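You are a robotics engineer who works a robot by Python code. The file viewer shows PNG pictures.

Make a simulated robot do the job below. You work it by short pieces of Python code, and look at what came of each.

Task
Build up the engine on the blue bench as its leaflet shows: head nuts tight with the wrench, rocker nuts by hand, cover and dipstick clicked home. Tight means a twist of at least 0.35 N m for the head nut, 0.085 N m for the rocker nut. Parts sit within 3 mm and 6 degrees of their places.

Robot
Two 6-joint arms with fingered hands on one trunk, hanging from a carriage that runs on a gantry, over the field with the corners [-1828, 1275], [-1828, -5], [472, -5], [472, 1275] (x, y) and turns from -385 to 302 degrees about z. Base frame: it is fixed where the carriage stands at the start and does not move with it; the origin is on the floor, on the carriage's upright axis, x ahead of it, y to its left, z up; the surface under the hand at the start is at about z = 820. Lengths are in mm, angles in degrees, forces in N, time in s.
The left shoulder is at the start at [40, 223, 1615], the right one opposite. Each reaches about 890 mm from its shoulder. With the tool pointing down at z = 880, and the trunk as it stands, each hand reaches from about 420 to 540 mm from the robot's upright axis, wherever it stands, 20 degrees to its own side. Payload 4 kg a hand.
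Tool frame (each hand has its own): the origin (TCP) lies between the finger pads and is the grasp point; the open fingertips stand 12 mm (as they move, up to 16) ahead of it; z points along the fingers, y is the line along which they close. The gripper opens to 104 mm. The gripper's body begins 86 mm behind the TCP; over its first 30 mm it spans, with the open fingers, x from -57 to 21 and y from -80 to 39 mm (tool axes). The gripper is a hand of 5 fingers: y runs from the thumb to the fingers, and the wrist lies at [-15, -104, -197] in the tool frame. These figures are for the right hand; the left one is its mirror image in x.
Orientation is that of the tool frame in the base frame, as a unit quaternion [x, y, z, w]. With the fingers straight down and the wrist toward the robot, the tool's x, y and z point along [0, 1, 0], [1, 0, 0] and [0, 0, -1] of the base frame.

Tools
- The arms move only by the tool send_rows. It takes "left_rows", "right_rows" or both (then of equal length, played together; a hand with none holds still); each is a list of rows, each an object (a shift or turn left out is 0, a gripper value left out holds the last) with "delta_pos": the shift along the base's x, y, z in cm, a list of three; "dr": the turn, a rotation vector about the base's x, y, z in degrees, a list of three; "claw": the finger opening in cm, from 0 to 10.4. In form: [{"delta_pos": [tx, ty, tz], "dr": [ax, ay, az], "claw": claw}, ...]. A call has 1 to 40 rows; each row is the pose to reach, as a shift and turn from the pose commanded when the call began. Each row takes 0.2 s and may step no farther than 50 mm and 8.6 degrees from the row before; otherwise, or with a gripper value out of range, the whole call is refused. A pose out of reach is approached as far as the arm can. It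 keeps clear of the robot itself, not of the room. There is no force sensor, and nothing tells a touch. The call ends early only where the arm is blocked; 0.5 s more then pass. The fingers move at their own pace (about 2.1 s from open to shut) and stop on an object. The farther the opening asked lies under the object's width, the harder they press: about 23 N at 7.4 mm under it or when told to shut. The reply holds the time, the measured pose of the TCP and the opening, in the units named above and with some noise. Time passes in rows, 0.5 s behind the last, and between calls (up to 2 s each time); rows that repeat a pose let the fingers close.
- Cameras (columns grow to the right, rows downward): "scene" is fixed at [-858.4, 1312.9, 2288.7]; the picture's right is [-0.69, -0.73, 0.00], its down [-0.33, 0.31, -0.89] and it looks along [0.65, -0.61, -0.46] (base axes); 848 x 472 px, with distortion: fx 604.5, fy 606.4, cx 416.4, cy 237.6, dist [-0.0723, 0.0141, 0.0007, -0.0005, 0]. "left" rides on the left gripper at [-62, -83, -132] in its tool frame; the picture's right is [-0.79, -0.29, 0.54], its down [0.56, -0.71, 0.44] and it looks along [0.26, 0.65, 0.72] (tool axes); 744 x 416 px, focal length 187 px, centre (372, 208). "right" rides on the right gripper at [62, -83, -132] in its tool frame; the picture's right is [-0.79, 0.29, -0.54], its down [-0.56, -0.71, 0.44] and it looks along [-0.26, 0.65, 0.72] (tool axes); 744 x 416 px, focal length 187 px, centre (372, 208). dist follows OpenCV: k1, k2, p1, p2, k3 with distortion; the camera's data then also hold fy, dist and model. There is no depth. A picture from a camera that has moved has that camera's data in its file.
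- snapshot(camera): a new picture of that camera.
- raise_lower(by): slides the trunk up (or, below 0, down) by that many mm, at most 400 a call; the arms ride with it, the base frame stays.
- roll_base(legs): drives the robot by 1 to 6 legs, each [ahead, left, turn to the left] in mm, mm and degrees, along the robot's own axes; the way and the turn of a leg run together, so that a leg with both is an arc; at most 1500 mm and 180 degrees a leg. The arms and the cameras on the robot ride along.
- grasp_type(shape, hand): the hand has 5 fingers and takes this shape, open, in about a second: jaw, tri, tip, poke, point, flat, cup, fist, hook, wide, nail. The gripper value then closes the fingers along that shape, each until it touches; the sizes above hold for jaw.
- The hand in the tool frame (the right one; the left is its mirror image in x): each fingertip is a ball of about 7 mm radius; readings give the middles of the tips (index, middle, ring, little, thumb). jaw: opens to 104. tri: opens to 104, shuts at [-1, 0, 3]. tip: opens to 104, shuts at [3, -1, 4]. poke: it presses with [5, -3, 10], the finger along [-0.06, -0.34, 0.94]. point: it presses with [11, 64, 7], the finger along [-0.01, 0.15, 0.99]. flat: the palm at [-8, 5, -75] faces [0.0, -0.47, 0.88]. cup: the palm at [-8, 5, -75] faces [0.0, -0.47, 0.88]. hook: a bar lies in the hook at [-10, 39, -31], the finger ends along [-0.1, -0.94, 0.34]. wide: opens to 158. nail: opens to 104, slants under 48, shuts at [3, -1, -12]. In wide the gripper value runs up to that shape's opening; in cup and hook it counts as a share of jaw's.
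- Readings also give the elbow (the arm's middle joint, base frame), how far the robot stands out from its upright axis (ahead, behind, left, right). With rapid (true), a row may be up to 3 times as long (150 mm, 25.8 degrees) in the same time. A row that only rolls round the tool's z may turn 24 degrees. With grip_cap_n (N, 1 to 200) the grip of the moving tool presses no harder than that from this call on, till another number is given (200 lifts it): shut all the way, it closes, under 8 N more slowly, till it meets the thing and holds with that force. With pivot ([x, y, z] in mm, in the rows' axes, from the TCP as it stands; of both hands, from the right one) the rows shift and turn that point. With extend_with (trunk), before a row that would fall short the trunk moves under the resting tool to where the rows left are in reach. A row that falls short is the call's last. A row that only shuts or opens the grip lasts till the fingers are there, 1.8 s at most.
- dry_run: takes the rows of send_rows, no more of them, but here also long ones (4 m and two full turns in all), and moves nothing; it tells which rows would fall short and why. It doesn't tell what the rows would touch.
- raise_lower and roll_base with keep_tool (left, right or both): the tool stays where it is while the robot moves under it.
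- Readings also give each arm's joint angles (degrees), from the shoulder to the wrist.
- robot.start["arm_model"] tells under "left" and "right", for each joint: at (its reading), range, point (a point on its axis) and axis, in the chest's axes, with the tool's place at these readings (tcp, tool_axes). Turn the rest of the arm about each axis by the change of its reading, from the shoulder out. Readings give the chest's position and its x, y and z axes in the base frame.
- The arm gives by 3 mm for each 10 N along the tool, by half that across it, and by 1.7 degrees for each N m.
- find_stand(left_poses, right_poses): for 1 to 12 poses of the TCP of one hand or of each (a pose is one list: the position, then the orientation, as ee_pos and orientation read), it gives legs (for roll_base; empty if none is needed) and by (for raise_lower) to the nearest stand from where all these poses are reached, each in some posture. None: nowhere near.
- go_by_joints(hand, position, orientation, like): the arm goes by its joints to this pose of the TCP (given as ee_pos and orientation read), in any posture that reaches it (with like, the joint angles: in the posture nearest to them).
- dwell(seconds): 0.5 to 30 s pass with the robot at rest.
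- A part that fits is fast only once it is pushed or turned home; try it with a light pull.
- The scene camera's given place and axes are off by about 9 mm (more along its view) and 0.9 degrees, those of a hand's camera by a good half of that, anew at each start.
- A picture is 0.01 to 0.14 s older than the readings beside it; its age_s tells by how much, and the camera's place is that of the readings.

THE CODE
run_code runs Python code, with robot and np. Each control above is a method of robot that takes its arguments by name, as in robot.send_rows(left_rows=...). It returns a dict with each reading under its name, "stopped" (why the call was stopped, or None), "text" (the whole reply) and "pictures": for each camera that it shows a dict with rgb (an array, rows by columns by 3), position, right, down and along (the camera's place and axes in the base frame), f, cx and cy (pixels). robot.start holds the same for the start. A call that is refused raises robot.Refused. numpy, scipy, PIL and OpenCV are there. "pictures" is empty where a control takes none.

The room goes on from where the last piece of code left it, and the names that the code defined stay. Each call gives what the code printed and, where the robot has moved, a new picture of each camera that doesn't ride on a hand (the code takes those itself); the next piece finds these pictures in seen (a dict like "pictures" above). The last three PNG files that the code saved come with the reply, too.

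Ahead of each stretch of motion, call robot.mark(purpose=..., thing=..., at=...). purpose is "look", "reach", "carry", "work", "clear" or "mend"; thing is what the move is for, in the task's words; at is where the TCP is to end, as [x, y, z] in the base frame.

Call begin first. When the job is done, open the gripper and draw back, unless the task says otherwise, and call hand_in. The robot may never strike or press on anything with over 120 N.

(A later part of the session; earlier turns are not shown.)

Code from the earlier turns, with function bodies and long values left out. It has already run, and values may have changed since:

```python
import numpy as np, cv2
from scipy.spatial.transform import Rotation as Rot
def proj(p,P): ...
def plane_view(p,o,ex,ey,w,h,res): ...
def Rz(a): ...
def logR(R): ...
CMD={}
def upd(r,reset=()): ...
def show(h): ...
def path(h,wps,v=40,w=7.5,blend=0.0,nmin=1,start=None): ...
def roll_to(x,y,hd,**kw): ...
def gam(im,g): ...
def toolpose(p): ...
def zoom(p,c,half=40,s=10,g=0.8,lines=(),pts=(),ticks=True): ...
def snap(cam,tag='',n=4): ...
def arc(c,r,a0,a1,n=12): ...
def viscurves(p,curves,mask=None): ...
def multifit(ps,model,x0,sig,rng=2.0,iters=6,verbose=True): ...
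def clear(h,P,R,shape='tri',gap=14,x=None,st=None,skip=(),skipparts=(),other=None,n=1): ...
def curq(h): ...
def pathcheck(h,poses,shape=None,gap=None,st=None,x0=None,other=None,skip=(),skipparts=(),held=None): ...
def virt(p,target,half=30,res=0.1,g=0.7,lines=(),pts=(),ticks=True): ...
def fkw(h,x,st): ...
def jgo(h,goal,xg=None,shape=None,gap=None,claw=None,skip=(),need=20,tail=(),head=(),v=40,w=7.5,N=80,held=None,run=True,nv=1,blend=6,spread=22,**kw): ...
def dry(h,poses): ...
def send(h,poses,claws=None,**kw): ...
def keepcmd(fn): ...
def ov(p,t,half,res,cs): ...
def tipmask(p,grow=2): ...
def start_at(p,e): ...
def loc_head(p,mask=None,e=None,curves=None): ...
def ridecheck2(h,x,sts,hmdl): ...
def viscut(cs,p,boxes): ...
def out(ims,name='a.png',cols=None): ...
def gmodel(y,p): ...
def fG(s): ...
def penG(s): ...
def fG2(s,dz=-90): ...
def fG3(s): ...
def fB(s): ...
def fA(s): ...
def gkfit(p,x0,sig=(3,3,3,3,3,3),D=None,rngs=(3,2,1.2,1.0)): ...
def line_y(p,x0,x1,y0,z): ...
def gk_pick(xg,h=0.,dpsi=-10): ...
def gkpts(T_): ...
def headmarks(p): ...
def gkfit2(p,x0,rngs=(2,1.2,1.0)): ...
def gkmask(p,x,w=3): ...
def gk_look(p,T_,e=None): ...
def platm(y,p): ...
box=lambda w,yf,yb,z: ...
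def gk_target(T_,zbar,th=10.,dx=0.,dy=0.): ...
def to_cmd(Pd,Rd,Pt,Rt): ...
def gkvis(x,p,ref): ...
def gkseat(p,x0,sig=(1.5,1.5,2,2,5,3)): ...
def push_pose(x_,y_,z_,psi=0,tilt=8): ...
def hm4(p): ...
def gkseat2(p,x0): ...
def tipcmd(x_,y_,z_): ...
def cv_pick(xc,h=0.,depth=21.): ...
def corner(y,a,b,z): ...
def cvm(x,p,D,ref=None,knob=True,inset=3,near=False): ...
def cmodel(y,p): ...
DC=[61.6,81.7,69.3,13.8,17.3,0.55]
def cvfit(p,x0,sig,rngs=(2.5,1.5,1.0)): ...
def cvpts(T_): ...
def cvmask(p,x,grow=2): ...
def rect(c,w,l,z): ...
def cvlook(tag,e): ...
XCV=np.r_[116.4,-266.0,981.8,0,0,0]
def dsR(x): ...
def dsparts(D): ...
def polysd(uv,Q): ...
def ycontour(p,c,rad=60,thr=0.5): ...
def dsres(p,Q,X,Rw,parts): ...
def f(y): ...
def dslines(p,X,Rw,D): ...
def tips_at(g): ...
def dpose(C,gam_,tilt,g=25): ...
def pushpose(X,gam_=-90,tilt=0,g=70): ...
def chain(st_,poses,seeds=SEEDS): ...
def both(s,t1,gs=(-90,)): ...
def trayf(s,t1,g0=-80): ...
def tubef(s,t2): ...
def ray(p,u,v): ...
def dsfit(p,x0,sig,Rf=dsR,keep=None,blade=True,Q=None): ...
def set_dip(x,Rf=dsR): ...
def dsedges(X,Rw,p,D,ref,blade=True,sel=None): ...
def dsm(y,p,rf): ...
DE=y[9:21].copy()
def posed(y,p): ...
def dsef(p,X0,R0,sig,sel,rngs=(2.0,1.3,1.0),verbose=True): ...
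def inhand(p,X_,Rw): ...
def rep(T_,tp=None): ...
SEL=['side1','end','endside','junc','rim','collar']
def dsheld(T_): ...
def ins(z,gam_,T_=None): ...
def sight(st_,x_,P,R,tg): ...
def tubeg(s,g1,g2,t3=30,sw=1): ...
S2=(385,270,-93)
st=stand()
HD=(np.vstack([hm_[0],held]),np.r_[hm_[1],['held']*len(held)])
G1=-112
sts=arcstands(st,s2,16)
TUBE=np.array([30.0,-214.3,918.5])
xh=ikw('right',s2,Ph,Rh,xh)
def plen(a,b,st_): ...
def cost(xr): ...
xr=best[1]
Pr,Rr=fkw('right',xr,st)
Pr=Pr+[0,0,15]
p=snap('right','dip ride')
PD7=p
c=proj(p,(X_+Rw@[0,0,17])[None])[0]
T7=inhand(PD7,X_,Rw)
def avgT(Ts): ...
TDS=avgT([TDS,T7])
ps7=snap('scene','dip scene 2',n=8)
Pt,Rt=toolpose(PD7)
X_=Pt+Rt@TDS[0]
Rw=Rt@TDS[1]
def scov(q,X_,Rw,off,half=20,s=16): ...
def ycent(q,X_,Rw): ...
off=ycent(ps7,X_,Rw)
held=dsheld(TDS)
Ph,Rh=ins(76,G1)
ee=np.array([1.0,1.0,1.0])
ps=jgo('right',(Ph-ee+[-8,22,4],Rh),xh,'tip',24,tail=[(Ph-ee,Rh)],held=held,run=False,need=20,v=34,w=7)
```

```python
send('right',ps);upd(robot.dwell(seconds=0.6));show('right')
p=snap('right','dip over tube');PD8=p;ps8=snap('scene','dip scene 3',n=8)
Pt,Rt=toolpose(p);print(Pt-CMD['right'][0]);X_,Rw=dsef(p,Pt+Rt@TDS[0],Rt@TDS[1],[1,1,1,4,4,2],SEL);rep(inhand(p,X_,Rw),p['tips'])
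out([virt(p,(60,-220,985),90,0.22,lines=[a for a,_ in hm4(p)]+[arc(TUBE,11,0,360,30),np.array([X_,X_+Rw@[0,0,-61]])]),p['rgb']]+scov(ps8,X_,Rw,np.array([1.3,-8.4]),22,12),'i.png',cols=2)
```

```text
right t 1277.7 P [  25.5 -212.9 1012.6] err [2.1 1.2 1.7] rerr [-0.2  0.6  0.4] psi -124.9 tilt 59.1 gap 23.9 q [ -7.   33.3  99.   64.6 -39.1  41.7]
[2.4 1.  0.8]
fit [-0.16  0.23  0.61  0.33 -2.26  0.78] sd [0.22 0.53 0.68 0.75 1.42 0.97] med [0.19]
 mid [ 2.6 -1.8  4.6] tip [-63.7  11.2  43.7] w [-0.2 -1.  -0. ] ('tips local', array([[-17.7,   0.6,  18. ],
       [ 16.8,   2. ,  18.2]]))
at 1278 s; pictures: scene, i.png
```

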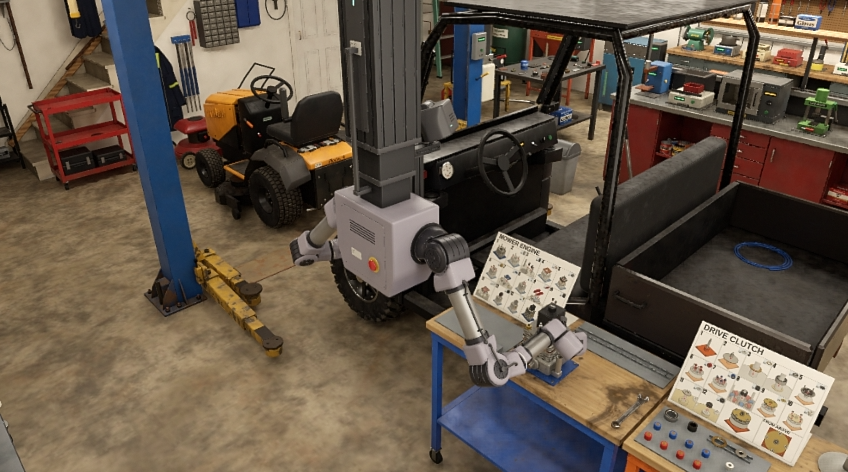

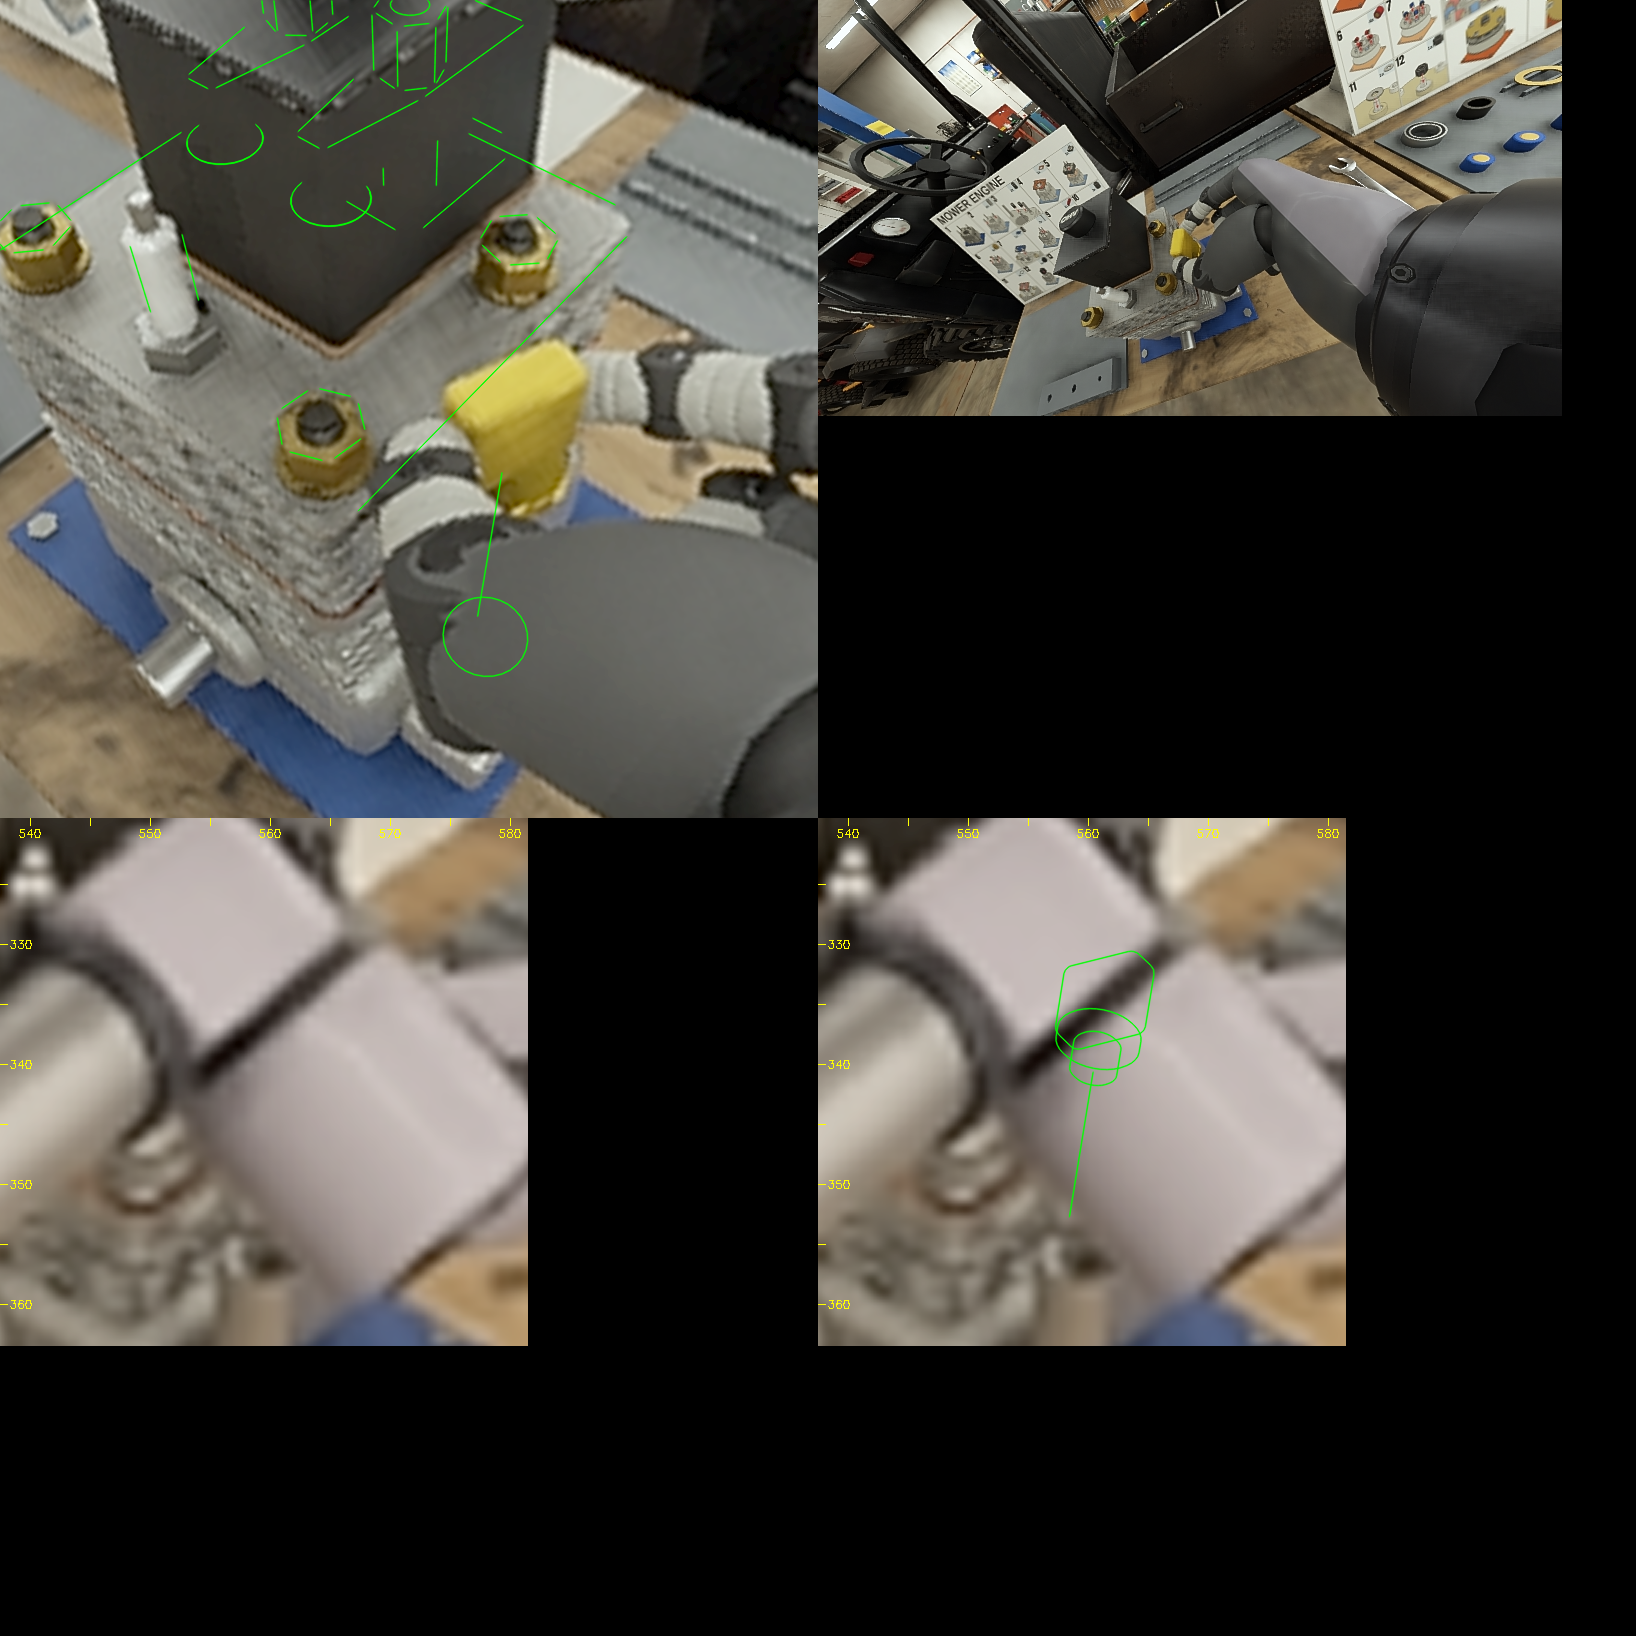

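```python
def outmarks(p):
    cs=[(c,s) for c,s in hm4(p) if not((np.abs(c[:,0]-116.2)<35).all() and (np.abs(c[:,1]+266.5)<45).all())]
    cs=viscut(cs,p,[(np.array([116.4,-266.2,1016.3]),np.array([31.5,41.5,35.]))]) if False else cs
    return cs
def dsmask(p,X_,Rw):
    m=np.zeros((416,744),np.uint8)
    for q in dsparts([6.8,9.4,12,5.3,26,12,23,3]): cv2.fillConvexPoly(m,cv2.convexHull(np.round(proj(p,X_+q@Rw.T)).astype(np.int32)),1)
    return (cv2.dilate(m,np.ones((5,5),np.uint8))==0).astype(np.uint8)
def cvhull(p):
    c=np.array([[a*31.5,b*41.5,z] for a in(1,-1) for b in(1,-1) for z in(0,70)]);m=np.zeros((416,744),np.uint8);cv2.fillConvexPoly(m,cv2.convexHull(np.round(proj(p,XCV[:3]+c)).astype(np.int32)),1);return (cv2.dilate(m,np.ones((3,3),np.uint8))==0).astype(np.uint8)
def loc_eng(p,X_,Rw,e=None):
    if e is not None: start_at(p,np.array(e,float))
    m=tipmask(p)&dsmask(p,X_,Rw);cs=viscurves(p,outmarks(p),m&cvhull(p))+viscurves(p,cvm(XCV,p,DC),m)
    return loc_head(p,m,None,cs),cs
p=PD8;(Pt,Rt),cs=loc_eng(p,X_,Rw)
T8=inhand(p,*dsef(p,Pt+Rt@TDS[0],Rt@TDS[1],[1,1,1,4,4,2],SEL))
for T_ in(TDS,T8,T7): print('origin',Pt+Rt@T_[0]-TUBE,'tip',Pt+Rt@(T_[0]+T_[1]@[0,0,-61])-TUBE)
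out([ov(p,(80,-230,1000),90,0.18,cs)],'j.png')
```

```text
fit [ 0.03  0.05  0.44  0.07  0.07 -0.  ] sd [0.29 0.27 0.28 0.07 0.07 0.06] n 205 / 251 med 0.21
tool by camera [  24.9 -212.6 1014.4] minus reading [-0.6  0.3  1.8] minus cmd [1.5 1.5 3.4]
fit [-0.18  0.27  0.68  0.45 -2.46  0.93] sd [0.22 0.52 0.68 0.76 1.44 0.97] med [0.17]
origin [ 0.3  0.6 78.3] tip [-0.6  0.8 17.4]
origin [ 0.2  1.6 79. ] tip [-0.2  4.5 18.1]
origin [ 0.5  0.2 78.2] tip [ 1.1 -1.  17.2]
at 1278 s; pictures: j.png
```

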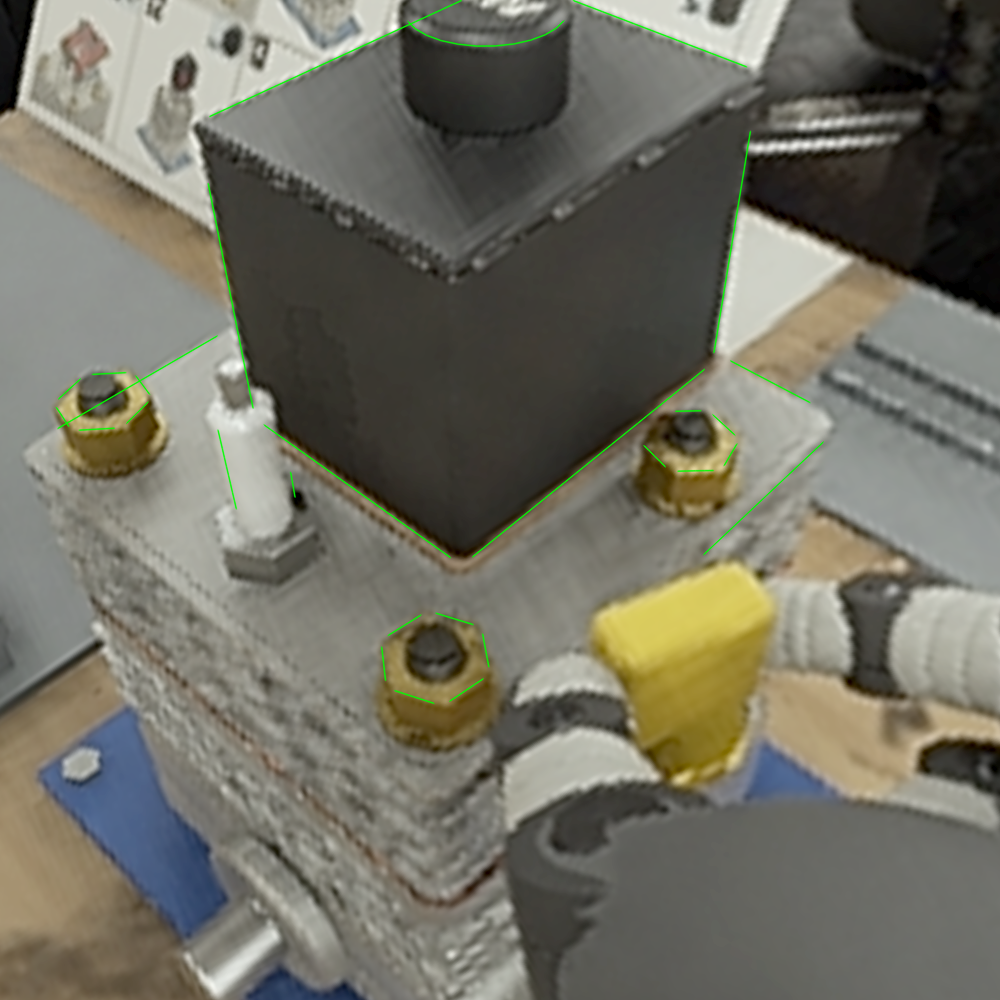

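```python
P0,R0=CMD['right'];e0=Pt-P0
ps=path('right',[(P0+[-0.2,-0.9,-6],R0),(P0+[-0.2,-0.9,-37],R0)],9,4,3)
print(pathcheck('right',[(P+e0,R) for P,R in path('right',[(P0+[0,-0.9,-76],R0)],9,4)],'tip',24))
send('right',ps);upd(robot.dwell(seconds=0.5));show('right')
p=snap('right','dip in 1');PD9=p;ps9=snap('scene','dip scene 4',n=8)
start_at(p,e0);Pt,Rt=toolpose(p);(Pt,Rt),cs=loc_eng(p,Pt+Rt@TDS[0],Rt@TDS[1])
X_,Rw=dsef(p,Pt+Rt@TDS[0],Rt@TDS[1],[1,1,1,4,4,2],SEL);rep(inhand(p,X_,Rw),p['tips']);print('origin',X_-TUBE,Pt+Rt@TDS[0]-TUBE)
c=proj(p,(X_+Rw@[0,0,17])[None])[0]
out([zoom(PD8,c,22,12,0.9),zoom(p,c,22,12,0.9),zoom(ps9,proj(ps9,TUBE[None])[0]+[1,-8],22,12)],'k.png',cols=3)
```

```text
{'margin': 39.2, 'clear': (7.3, 'block', 'thumbtip', 9), 'jump': 2, 'n': 10, 'x': array([ -2.5,  27.7,  83.7,  73.9, -37.1,  23.6])}
right t 1279.8 P [  27.1 -213.7  976.4] err [3.9 1.3 2.5] rerr [-0.2  0.6  0.4] psi -124.9 tilt 59.1 gap 23.9 q [ -5.   30.   92.1  68.1 -38.2  33.1]
fit [ 0.27  0.25  0.39  0.06  0.07 -0.08] sd [0.23 0.22 0.26 0.06 0.07 0.06] n 196 / 258 med 0.24
tool by camera [  26.2 -212.6  976.9] minus reading [-0.9  1.1  0.5] minus cmd [3.  2.4 2.9]
fit [ 0.27 -0.37  0.46 -0.74 -3.19  0.47] sd [0.23 0.55 0.7  0.78 1.48 1.04] med [0.22]
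 mid [ 2.8 -1.4  5.2] tip [-62.9  10.1  45.5] w [-0.2 -1.  -0. ] ('tips local', array([[-17.3,   1.1,  18.4],
       [ 16.5,   1.6,  20.2]]))
origin [ 2.4  1.  41.3] [ 1.6  0.6 40.9]
at 1280 s; pictures: scene, k.png
```

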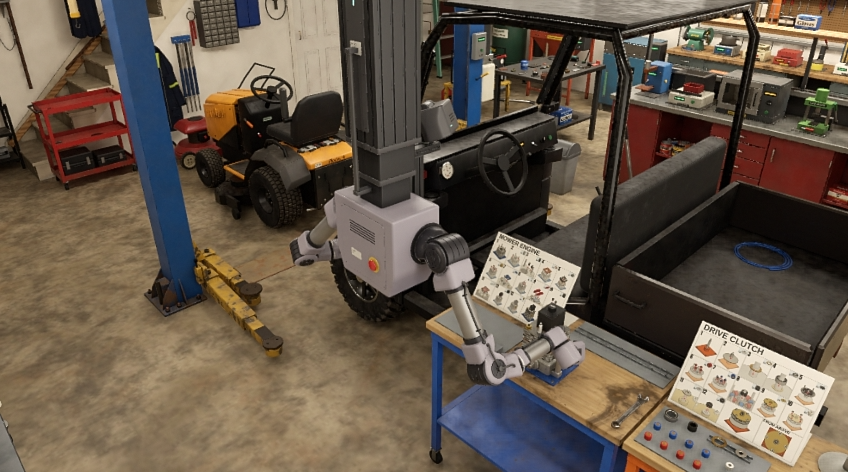

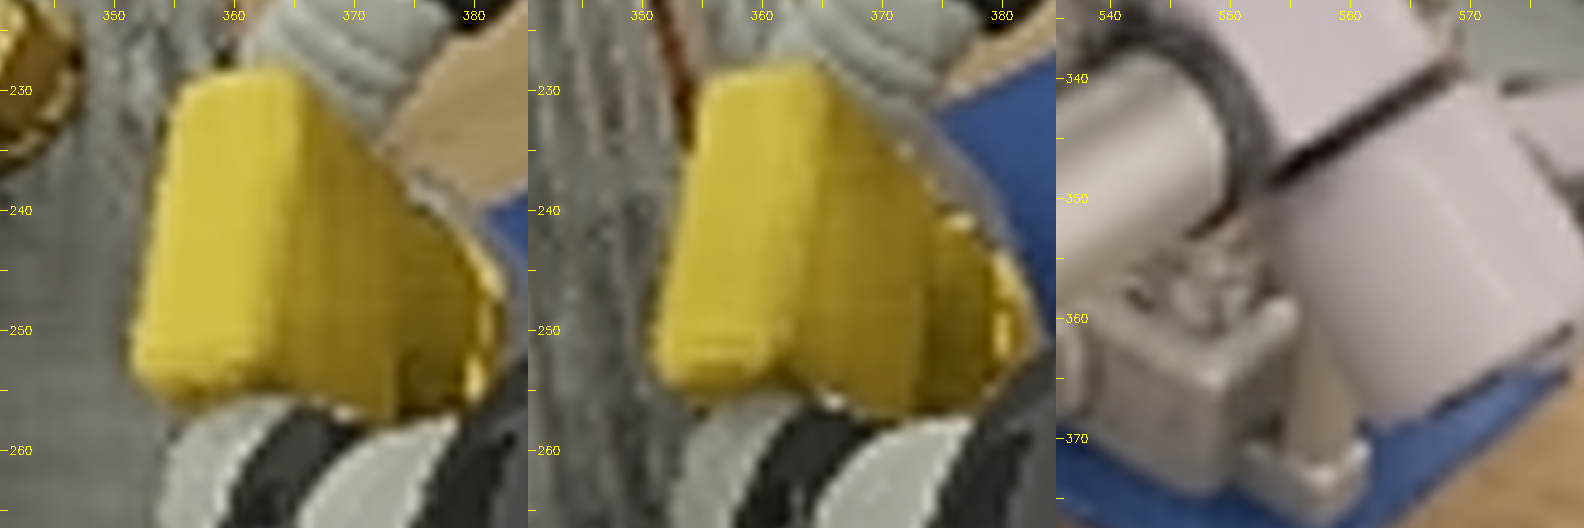

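```python
P0,R0=CMD['right'];e0=Pt-P0
ps=path('right',[(P0+[-2.0,-0.9,-10],R0),(P0+[-2.0,-0.9,-37],R0)],8,4,3)
send('right',ps);upd(robot.dwell(seconds=0.5));show('right')
p=snap('right','dip in 2');PD10=p
start_at(p,e0);Pt,Rt=toolpose(p);(Pt,Rt),cs=loc_eng(p,Pt+Rt@TDS[0],Rt@TDS[1])
X_,Rw=dsef(p,Pt+Rt@TDS[0],Rt@TDS[1],[1,1,1,4,4,2],SEL);rep(inhand(p,X_,Rw),p['tips']);print('origin',X_-TUBE,Pt+Rt@TDS[0]-TUBE,Rw[:,2],np.degrees(np.arctan2(Rw[1,0],Rw[0,0])))
c=proj(p,(X_+Rw@[0,0,17])[None])[0]
out([zoom(p,c,26,12,0.9),ov(p,(60,-220,960),90,0.25,cs)],'l.png',cols=3)
```

```text
right t 1282.0 P [  24.7 -214.1  937.2] err [3.5 1.8 0.3] rerr [-0.1  0.4  0.4] psi -125.0 tilt 59.3 gap 23.9 q [ -2.3  27.7  83.7  73.5 -37.4  23.3]
fit [-0.2   0.07 -0.05 -0.02 -0.01  0.07] sd [0.18 0.18 0.24 0.05 0.06 0.06] n 175 / 251 med 0.19
tool by camera [  23.9 -213.5  939.5] minus reading [-0.8  0.6  2.3] minus cmd [2.7 2.4 2.5]
fit [ 0.39  0.54  0.04 -0.65  2.07  1.38] sd [0.25 0.56 0.72 0.75 1.35 0.96] med [0.22]
 mid [ 2.2 -2.2  5.2] tip [-62.   16.4  45.5] w [-0.3 -1.   0. ] ('tips local', array([[-17.7,   0.8,  17.9],
       [ 17. ,   1.9,  19.9]]))
origin [-0.2 -0.5  3.5] [-0.6 -0.4  3.5] [0. 0. 1.] 69.91445587553696
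at 1282 s; pictures: scene
```

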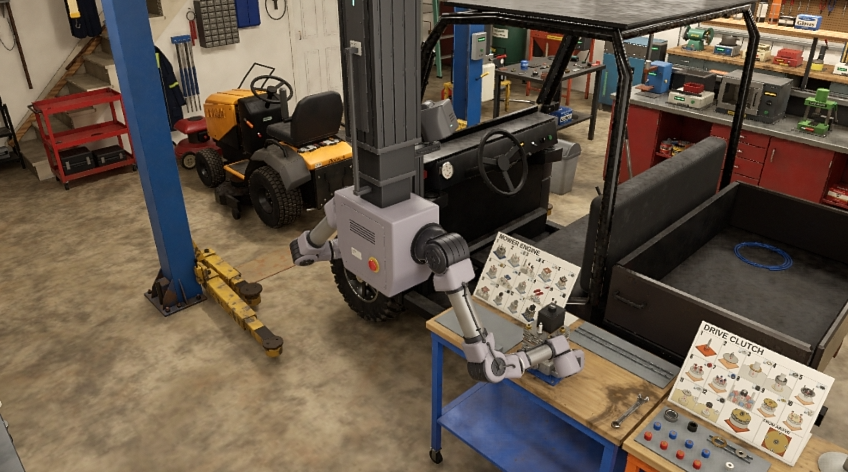

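View /workdir/runs/start0/l.png

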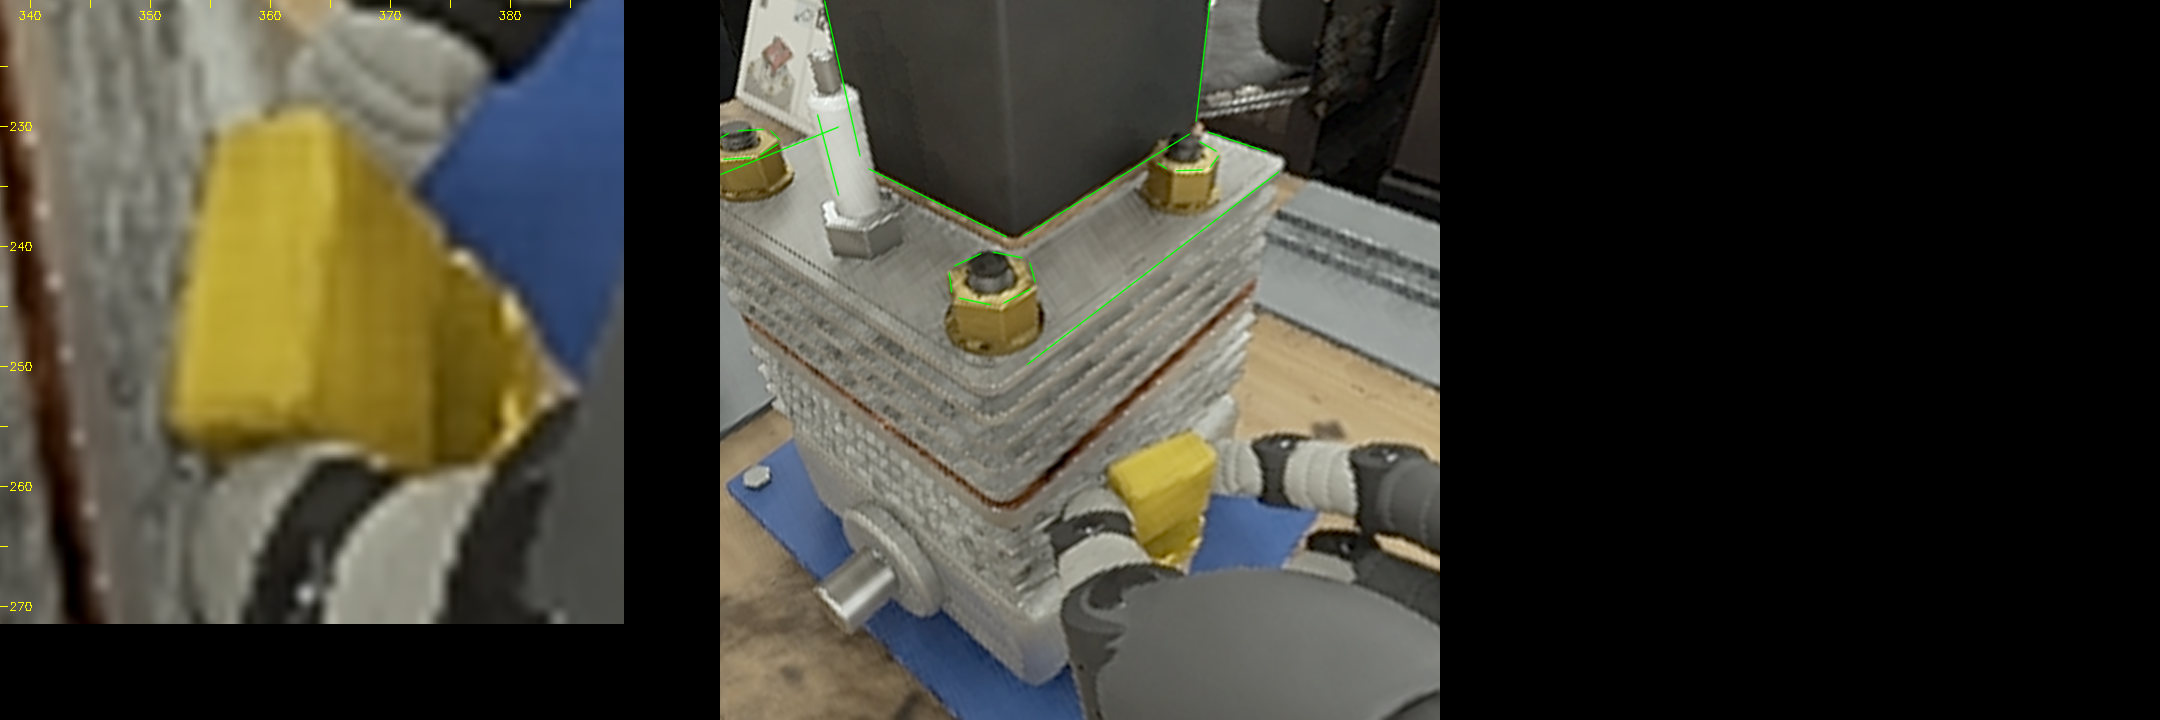

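```python
P0,R0=CMD['right'];e0=Pt-P0;RE0=Rt@R0.T
def cm(P,R): return (np.array(P)-e0,RE0.T@R)
tp=np.array(p['tips']);print((Pt+Rt@(tp[0]+tp[4])/2)-TUBE)
G2=-59;ss=np.array([0.0,0.06,0.18,0.31,0.44,0.57,0.70,0.83,0.94,1.0])
true=[dpose(TUBE+[0,0,22.3-4.3*s],G1+(G2-G1)*s,59-27*s,32) for s in ss[1:]]
ps=[(P0,R0)]+[cm(*a) for a in true];cl=[33]*8+[31,29]
for (P,R),c_ in zip(true,cl[1:]): print(P,clear('right',P,R,'tip',c_,n=2))
print(P0,ps[1][0],np.degrees(logR(ps[1][1]@R0.T)),pathcheck('right',ps,'tip',32),dry('right',ps))
```

```text
[-1.5  0.3 22.4]
[  25.2 -212.9  939.1] [(6.1, 'block', 'thumbtip'), (8.7, 'head', 'thumbtip')]
[  25.  -213.5  938.9] [(8.1, 'block', 'thumbtip'), (11.1, 'head', 'thumbtip')]
[  24.8 -214.1  938.6] [(10.5, 'block', 'thumbtip'), (13.8, 'head', 'thumbtip')]
[  24.8 -214.7  938.4] [(13.0, 'block', 'thumbtip'), (15.3, 'tube', 'thumbtip')]
[  24.9 -215.3  938.2] [(10.2, 'block', 'indextip'), (13.6, 'head', 'indextip')]
[  25.  -215.9  937.9] [(7.2, 'block', 'indextip'), (10.7, 'head', 'indextip')]
[  25.3 -216.5  937.7] [(4.3, 'block', 'indextip'), (7.8, 'head', 'indextip')]
[  25.6 -217.   937.5] [(2.3, 'block', 'indextip'), (5.9, 'head', 'indextip')]
[  25.7 -217.2  937.4] [(1.6, 'block', 'indextip'), (5.2, 'head', 'indextip')]
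[  21.2 -215.9  936.9] [  22.4 -215.3  936.6] [-3.6  3.4  3.4] {'margin': 36.4, 'clear': (3.3, 'block', 'indextip', 9), 'jump': 9, 'n': 10, 'x': array([ 21.7,  24.9,  62.9,  67. , -75.9, -31. ])} (True, 'every row is in reach')
at 1282 s; pictures: scene
```

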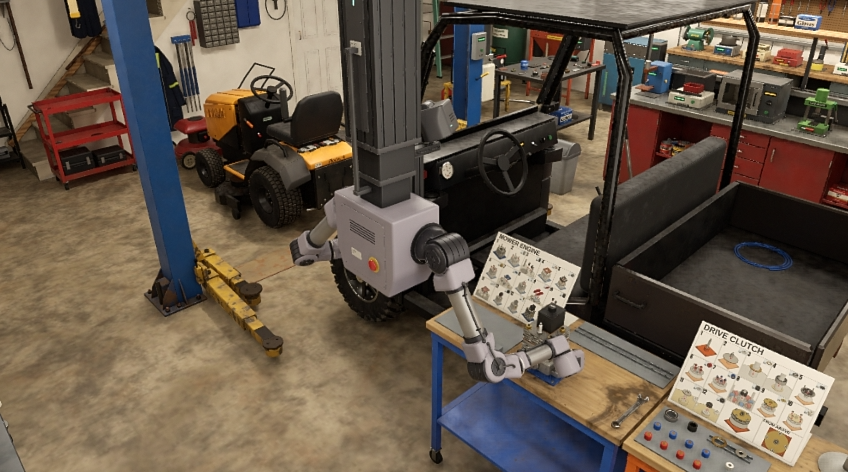

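```python
G2=-62
robot.mark(purpose='reach',thing='dipstick',at=[25.7,-217.,937.4])
true=[dpose(TUBE+[-0.5,0,22.3-4.3*s],G1+(G2-G1)*s,59-27*s,32) for s in ss[1:]]
ps=[(P0,R0)]+[cm(*a) for a in true]
send('right',ps,cl);upd(robot.dwell(seconds=0.5));show('right')
p=snap('right','dip regrip');PD11=p;print(p['tips'])
X_=TUBE.copy();Rw=Rz(69);start_at(p,e0);(Pt,Rt),cs=loc_eng(p,X_,Rw)
DL=[6.8,9.4,12,5.3,26,12,23,3];tp=np.array(p['tips']);print(Pt+Rt@tp[0]-TUBE,Pt+Rt@tp[4]-TUBE)
out([virt(p,TUBE+[0,0,15],40,0.1,lines=dslines(p,X_,Rw,DL)[1:3]),virt(p,TUBE+[0,0,15],40,0.1),p['rgb']],'m.png',cols=2)
```

```text
right t 1285.8 P [  26.2 -217.3  934.7] err [ 3.8  2.  -0.1] rerr [-0.2  0.1  0.1] psi -72.0 tilt 32.1 gap 28.5 q [ 18.8  25.2  67.3  66.8 -73.6 -26.8]
[[  7.1  20.7   3.6]
 [ -9.4  -3.5 -47.4]
 [-25.8  -6.7 -54.7]
 [-41.6 -10.  -62.2]
 [  0.4 -22.9   3.5]]
fit [-0.22  0.25 -0.1  -0.04 -0.03 -0.02] sd [0.15 0.18 0.22 0.06 0.06 0.05] n 191 / 254 med 0.19
tool by camera [  25.8 -217.5  937.6] minus reading [-0.4 -0.2  2.9] minus cmd [3.4 1.8 2.8]
[ 10.  -20.2  18.6] [-9.7 19.3 17.7]
at 1286 s; pictures: scene, m.png
```

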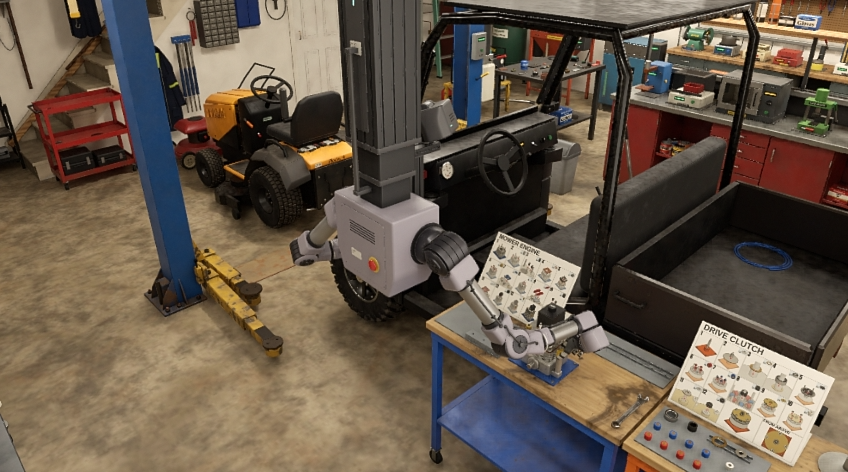

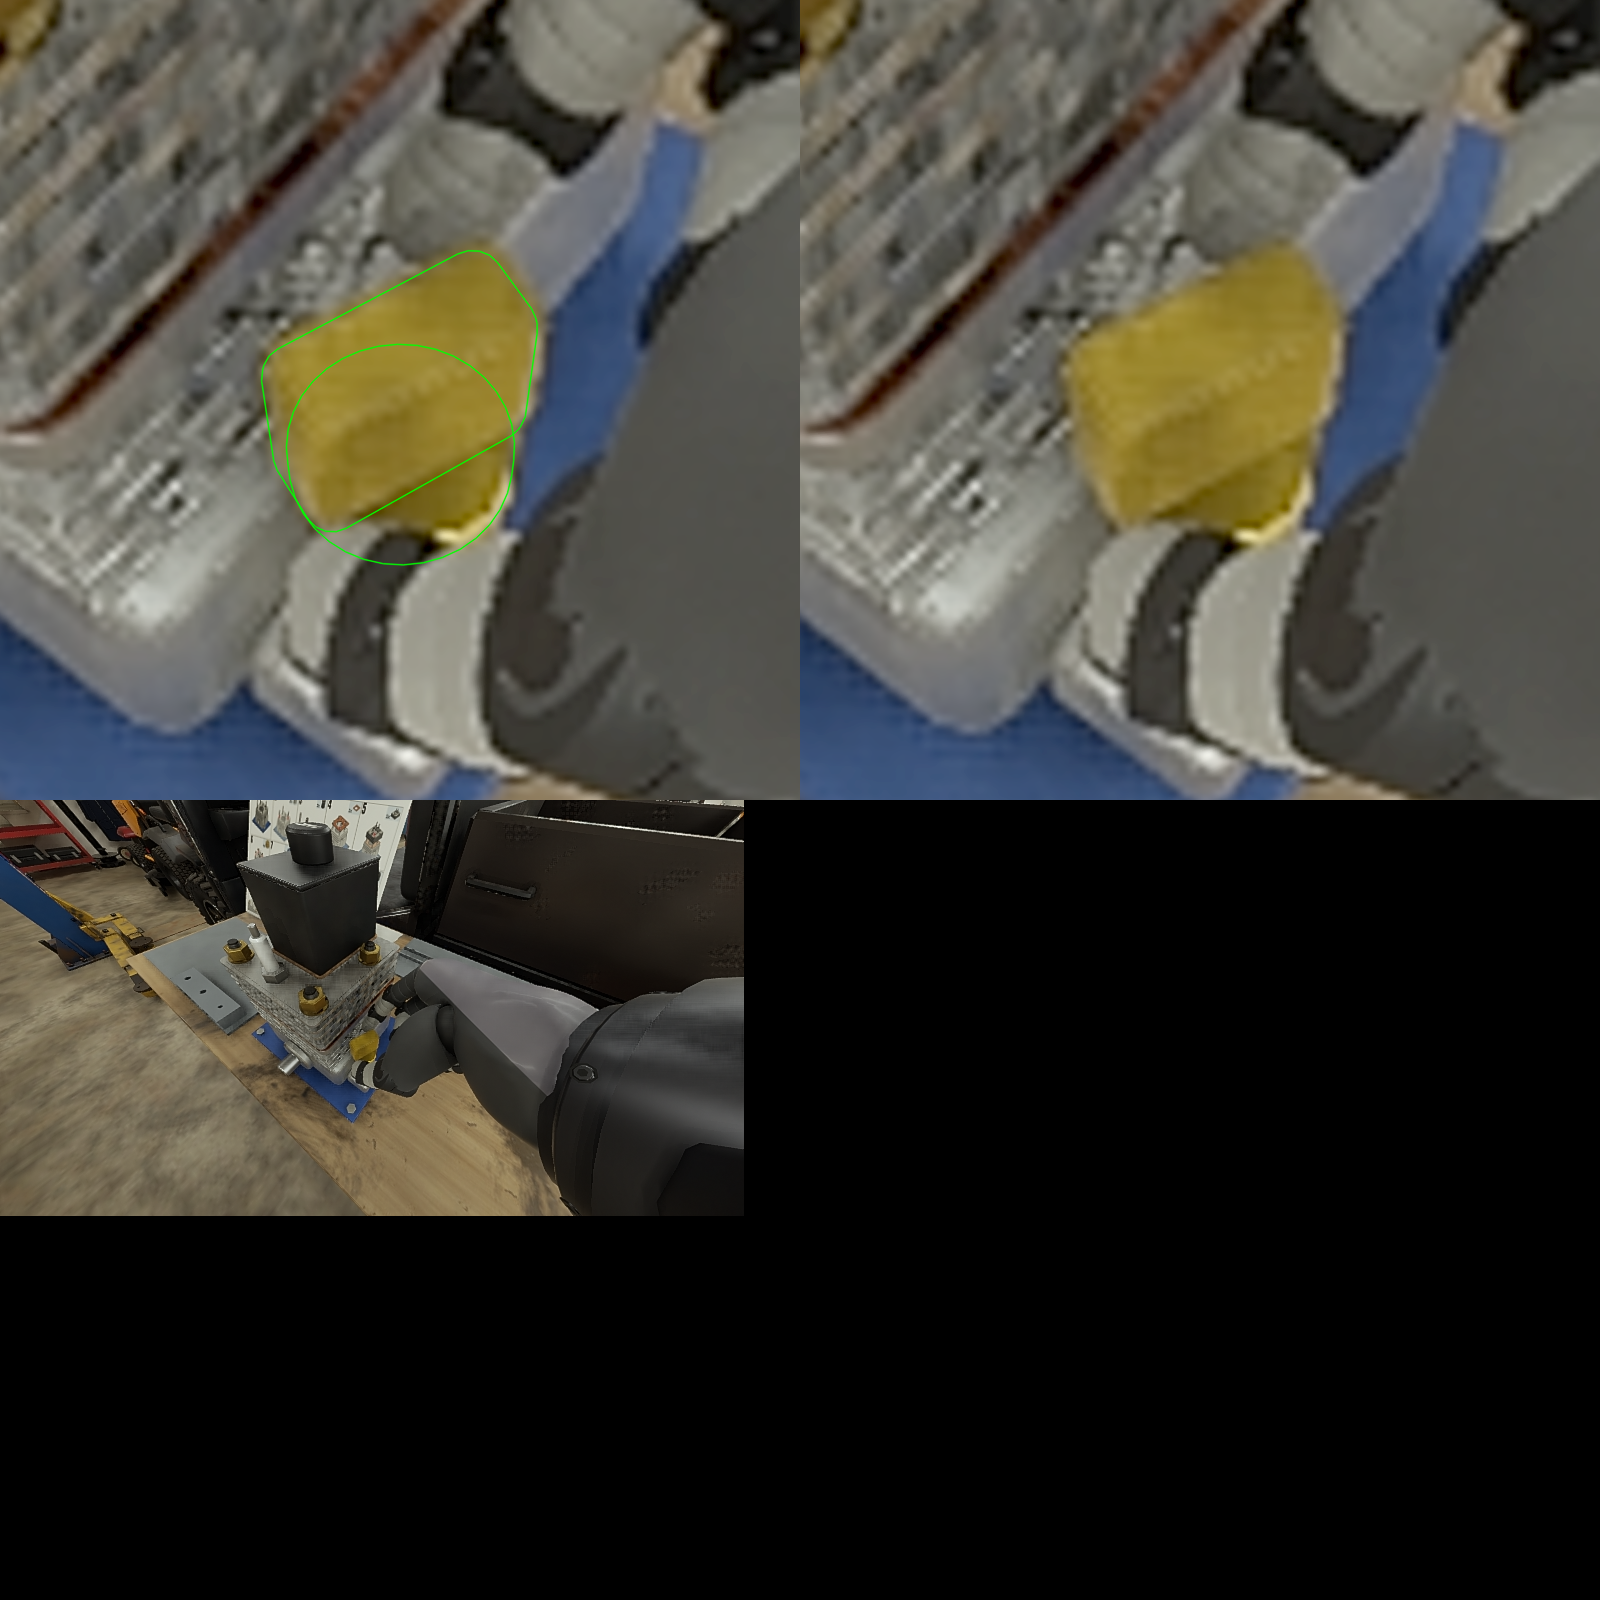

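```python
P0,R0=CMD['right'];e0=Pt-P0;RE0=Rt@R0.T
robot.mark(purpose='work',thing='dipstick',at=[27.,-213.,935.])
send('right',[(P0,R0)]*4,[8]*4,grip_cap_n=10);upd(robot.dwell(seconds=0.5));show('right')
def diplook(tag,yaw,e,name='n.png',z0=0.5):
    p=snap('right',tag);start_at(p,e);(Pt,Rt),cs=loc_eng(p,TUBE,Rz(yaw));tp=np.array(p['tips']);I_,T_=Pt+Rt@tp[0]-TUBE,Pt+Rt@tp[4]-TUBE
    print('tips',I_,T_,'line %.1f'%np.degrees(np.arctan2(*(I_-T_)[[1,0]])))
    out([virt(p,TUBE+[0,0,15],32,0.08,lines=dslines(p,TUBE+[0,0,z0],Rz(yaw),DL)[1:3]),virt(p,TUBE+[0,0,15],32,0.08),gam(plane_view(p,TUBE+[32,-32,28.5],[-1,0,0],[0,1,0],64,64,0.08),0.7)],name,cols=3);return p,Pt,Rt
PD12,Pt,Rt=diplook('dip regripped',35,e0)
```

```text
right t 1288.2 P [  26.2 -217.2  934.7] err [ 3.8  2.1 -0.1] rerr [-0.2  0.1  0. ] psi -72.2 tilt 32.1 gap 9.8 q [ 18.8  25.2  67.3  66.8 -73.6 -26.8]
fit [-0.07  0.24  0.06 -0.01  0.01 -0.04] sd [0.16 0.18 0.22 0.06 0.06 0.06] n 192 / 254 med 0.21
tool by camera [  25.8 -217.3  937.7] minus reading [-0.4 -0.1  3. ] minus cmd [3.5 2.  2.8]
tips [  5.7 -10.2  18.2] [-7.2 10.1 17.1] line -57.7
at 1288 s; pictures: scene
```

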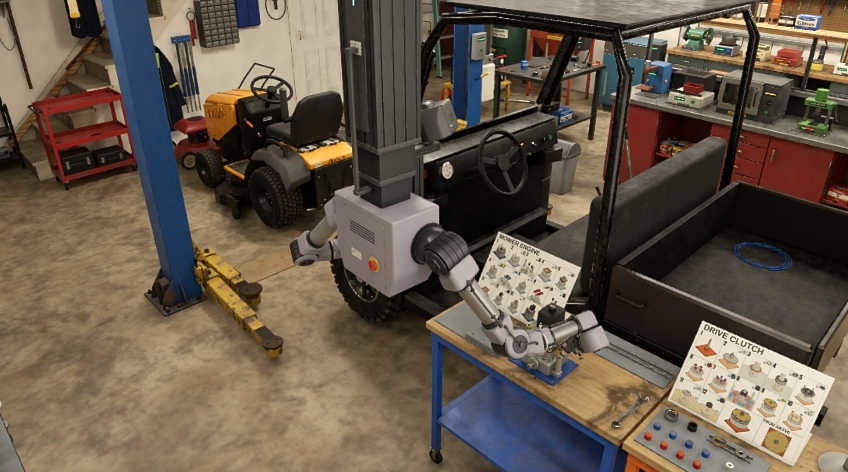

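View /workdir/runs/start0/n.png

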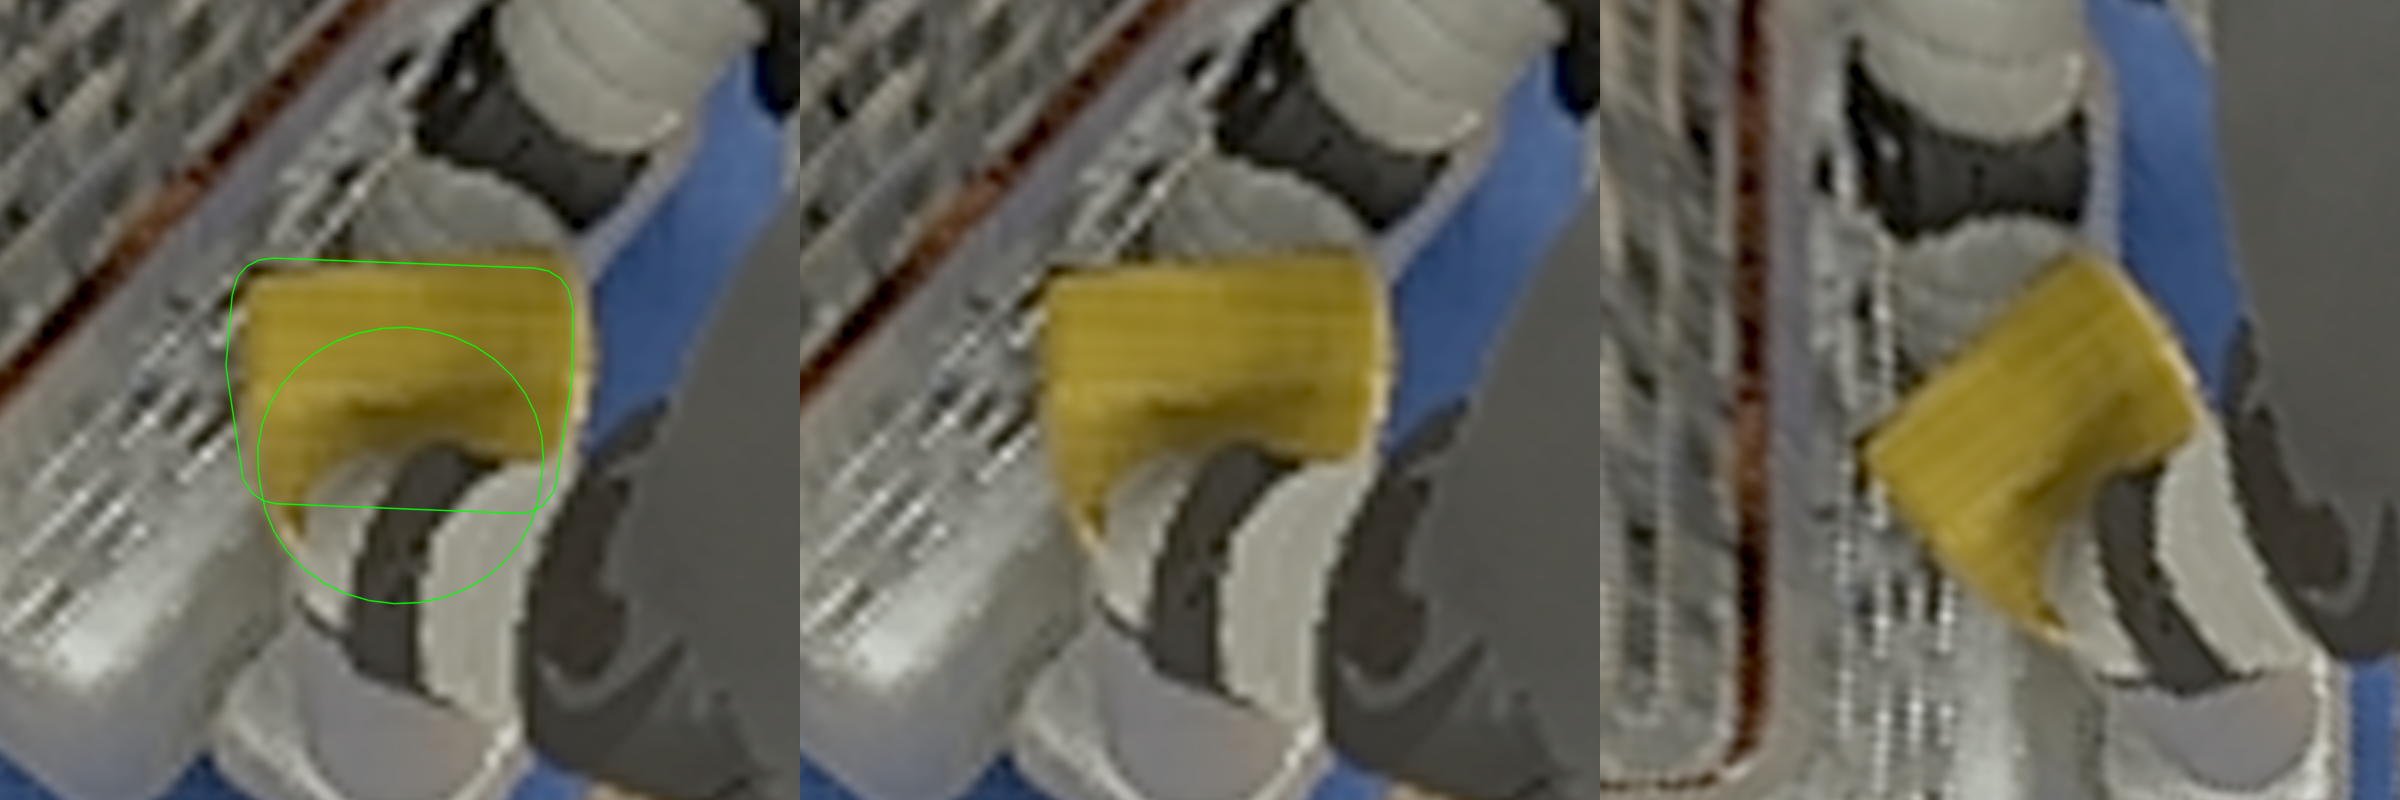

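```python
def yawfit(p,yaw,z0=0.5,sel=('end','side0','side1','endside'),zs=0.7):
    z=np.array([0,0,z0,yaw],float)
    for r_ in(2.0,1.3,1.0):
        rf=(TUBE+z[:3],Rz(z[3]));z=multifit([p],lambda v,p:dsedges(TUBE+v[:3],Rz(v[3]),p,DE,rf,sel=sel),z,[0.7,0.7,zs,6],rng=r_,verbose=r_==1.0)
    return z
z11=yawfit(PD11,69,sel=('end','side0','side1','endside','junc','rim'),zs=2);z=yawfit(PD12,42)
P0,R0=CMD['right'];e0=Pt-P0;ax=TUBE-e0
def twist(a,dz=0): return (ax+Rz(a)@(P0-ax)+[0,0,dz],Rz(a)@R0)
A=-z[3];ps=[twist(A*s) for s in(0.08,0.24,0.42,0.6,0.78,0.93,1.0)]
print(pathcheck('right',[(P+e0,R) for P,R in ps],'tip',10),dry('right',ps))
```

```text
fit [-0.47 -0.22  1.8  67.86] sd [0.18 0.25 0.59 0.72] med [0.16]
fit [-1.09 -0.24  1.53 39.99] sd [0.18 0.27 0.53 1.06] med [0.19]
{'margin': 32.8, 'clear': (6.9, 'block', 'indextip', 0), 'jump': 10, 'n': 7, 'x': array([ -0.9,  21.3,  91.6,  38.6, -48.7,  24.2])} (True, 'every row is in reach')
at 1288 s; pictures: scene
```

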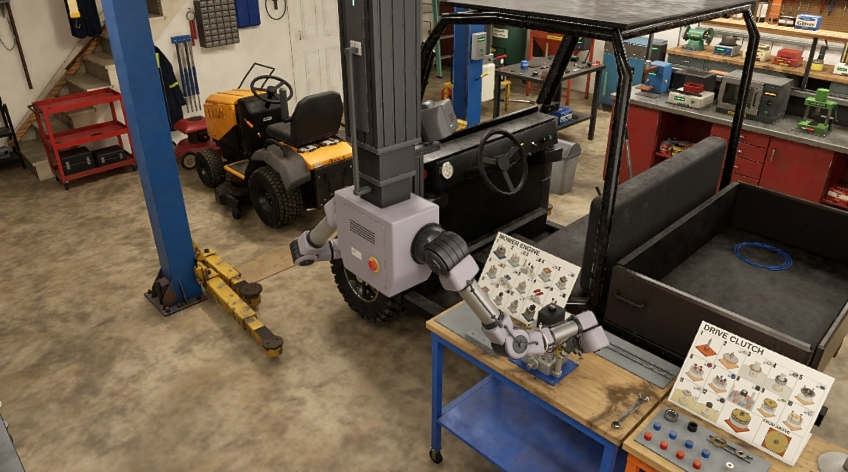

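```python
A=-38.5;ps=[twist(A*s) for s in(0.08,0.24,0.42,0.6,0.78,0.93,1.0)]
send('right',ps,grip_cap_n=16);upd(robot.dwell(seconds=0.5));show('right')
PD13,Pt,Rt=diplook('dip turned',0,e0,'p1.png',1.5)
z=yawfit(PD13,0,1.5)
```

```text
right t 1290.6 P [  24.9 -214.8  936.1] err [3.5 1.3 1.3] rerr [0.1 0.2 0.6] psi -110.1 tilt 32.1 gap 8.6 q [  0.   21.7  90.7  40.5 -49.7  21.4]
fit [-0.04  0.13 -0.01 -0.02  0.01  0.  ] sd [0.16 0.13 0.17 0.05 0.05 0.05] n 177 / 262 med 0.19
tool by camera [  24.8 -214.7  937.9] minus reading [-0.1  0.1  1.8] minus cmd [3.5 1.3 3. ]
tips [ -2.5 -12.1  18.2] [ 1.1 12.1 17.1] line -98.6
fit [-0.43 -0.33  2.27  0.03] sd [0.08 0.29 0.5  1.02] med [0.19]
at 1291 s; pictures: scene
```

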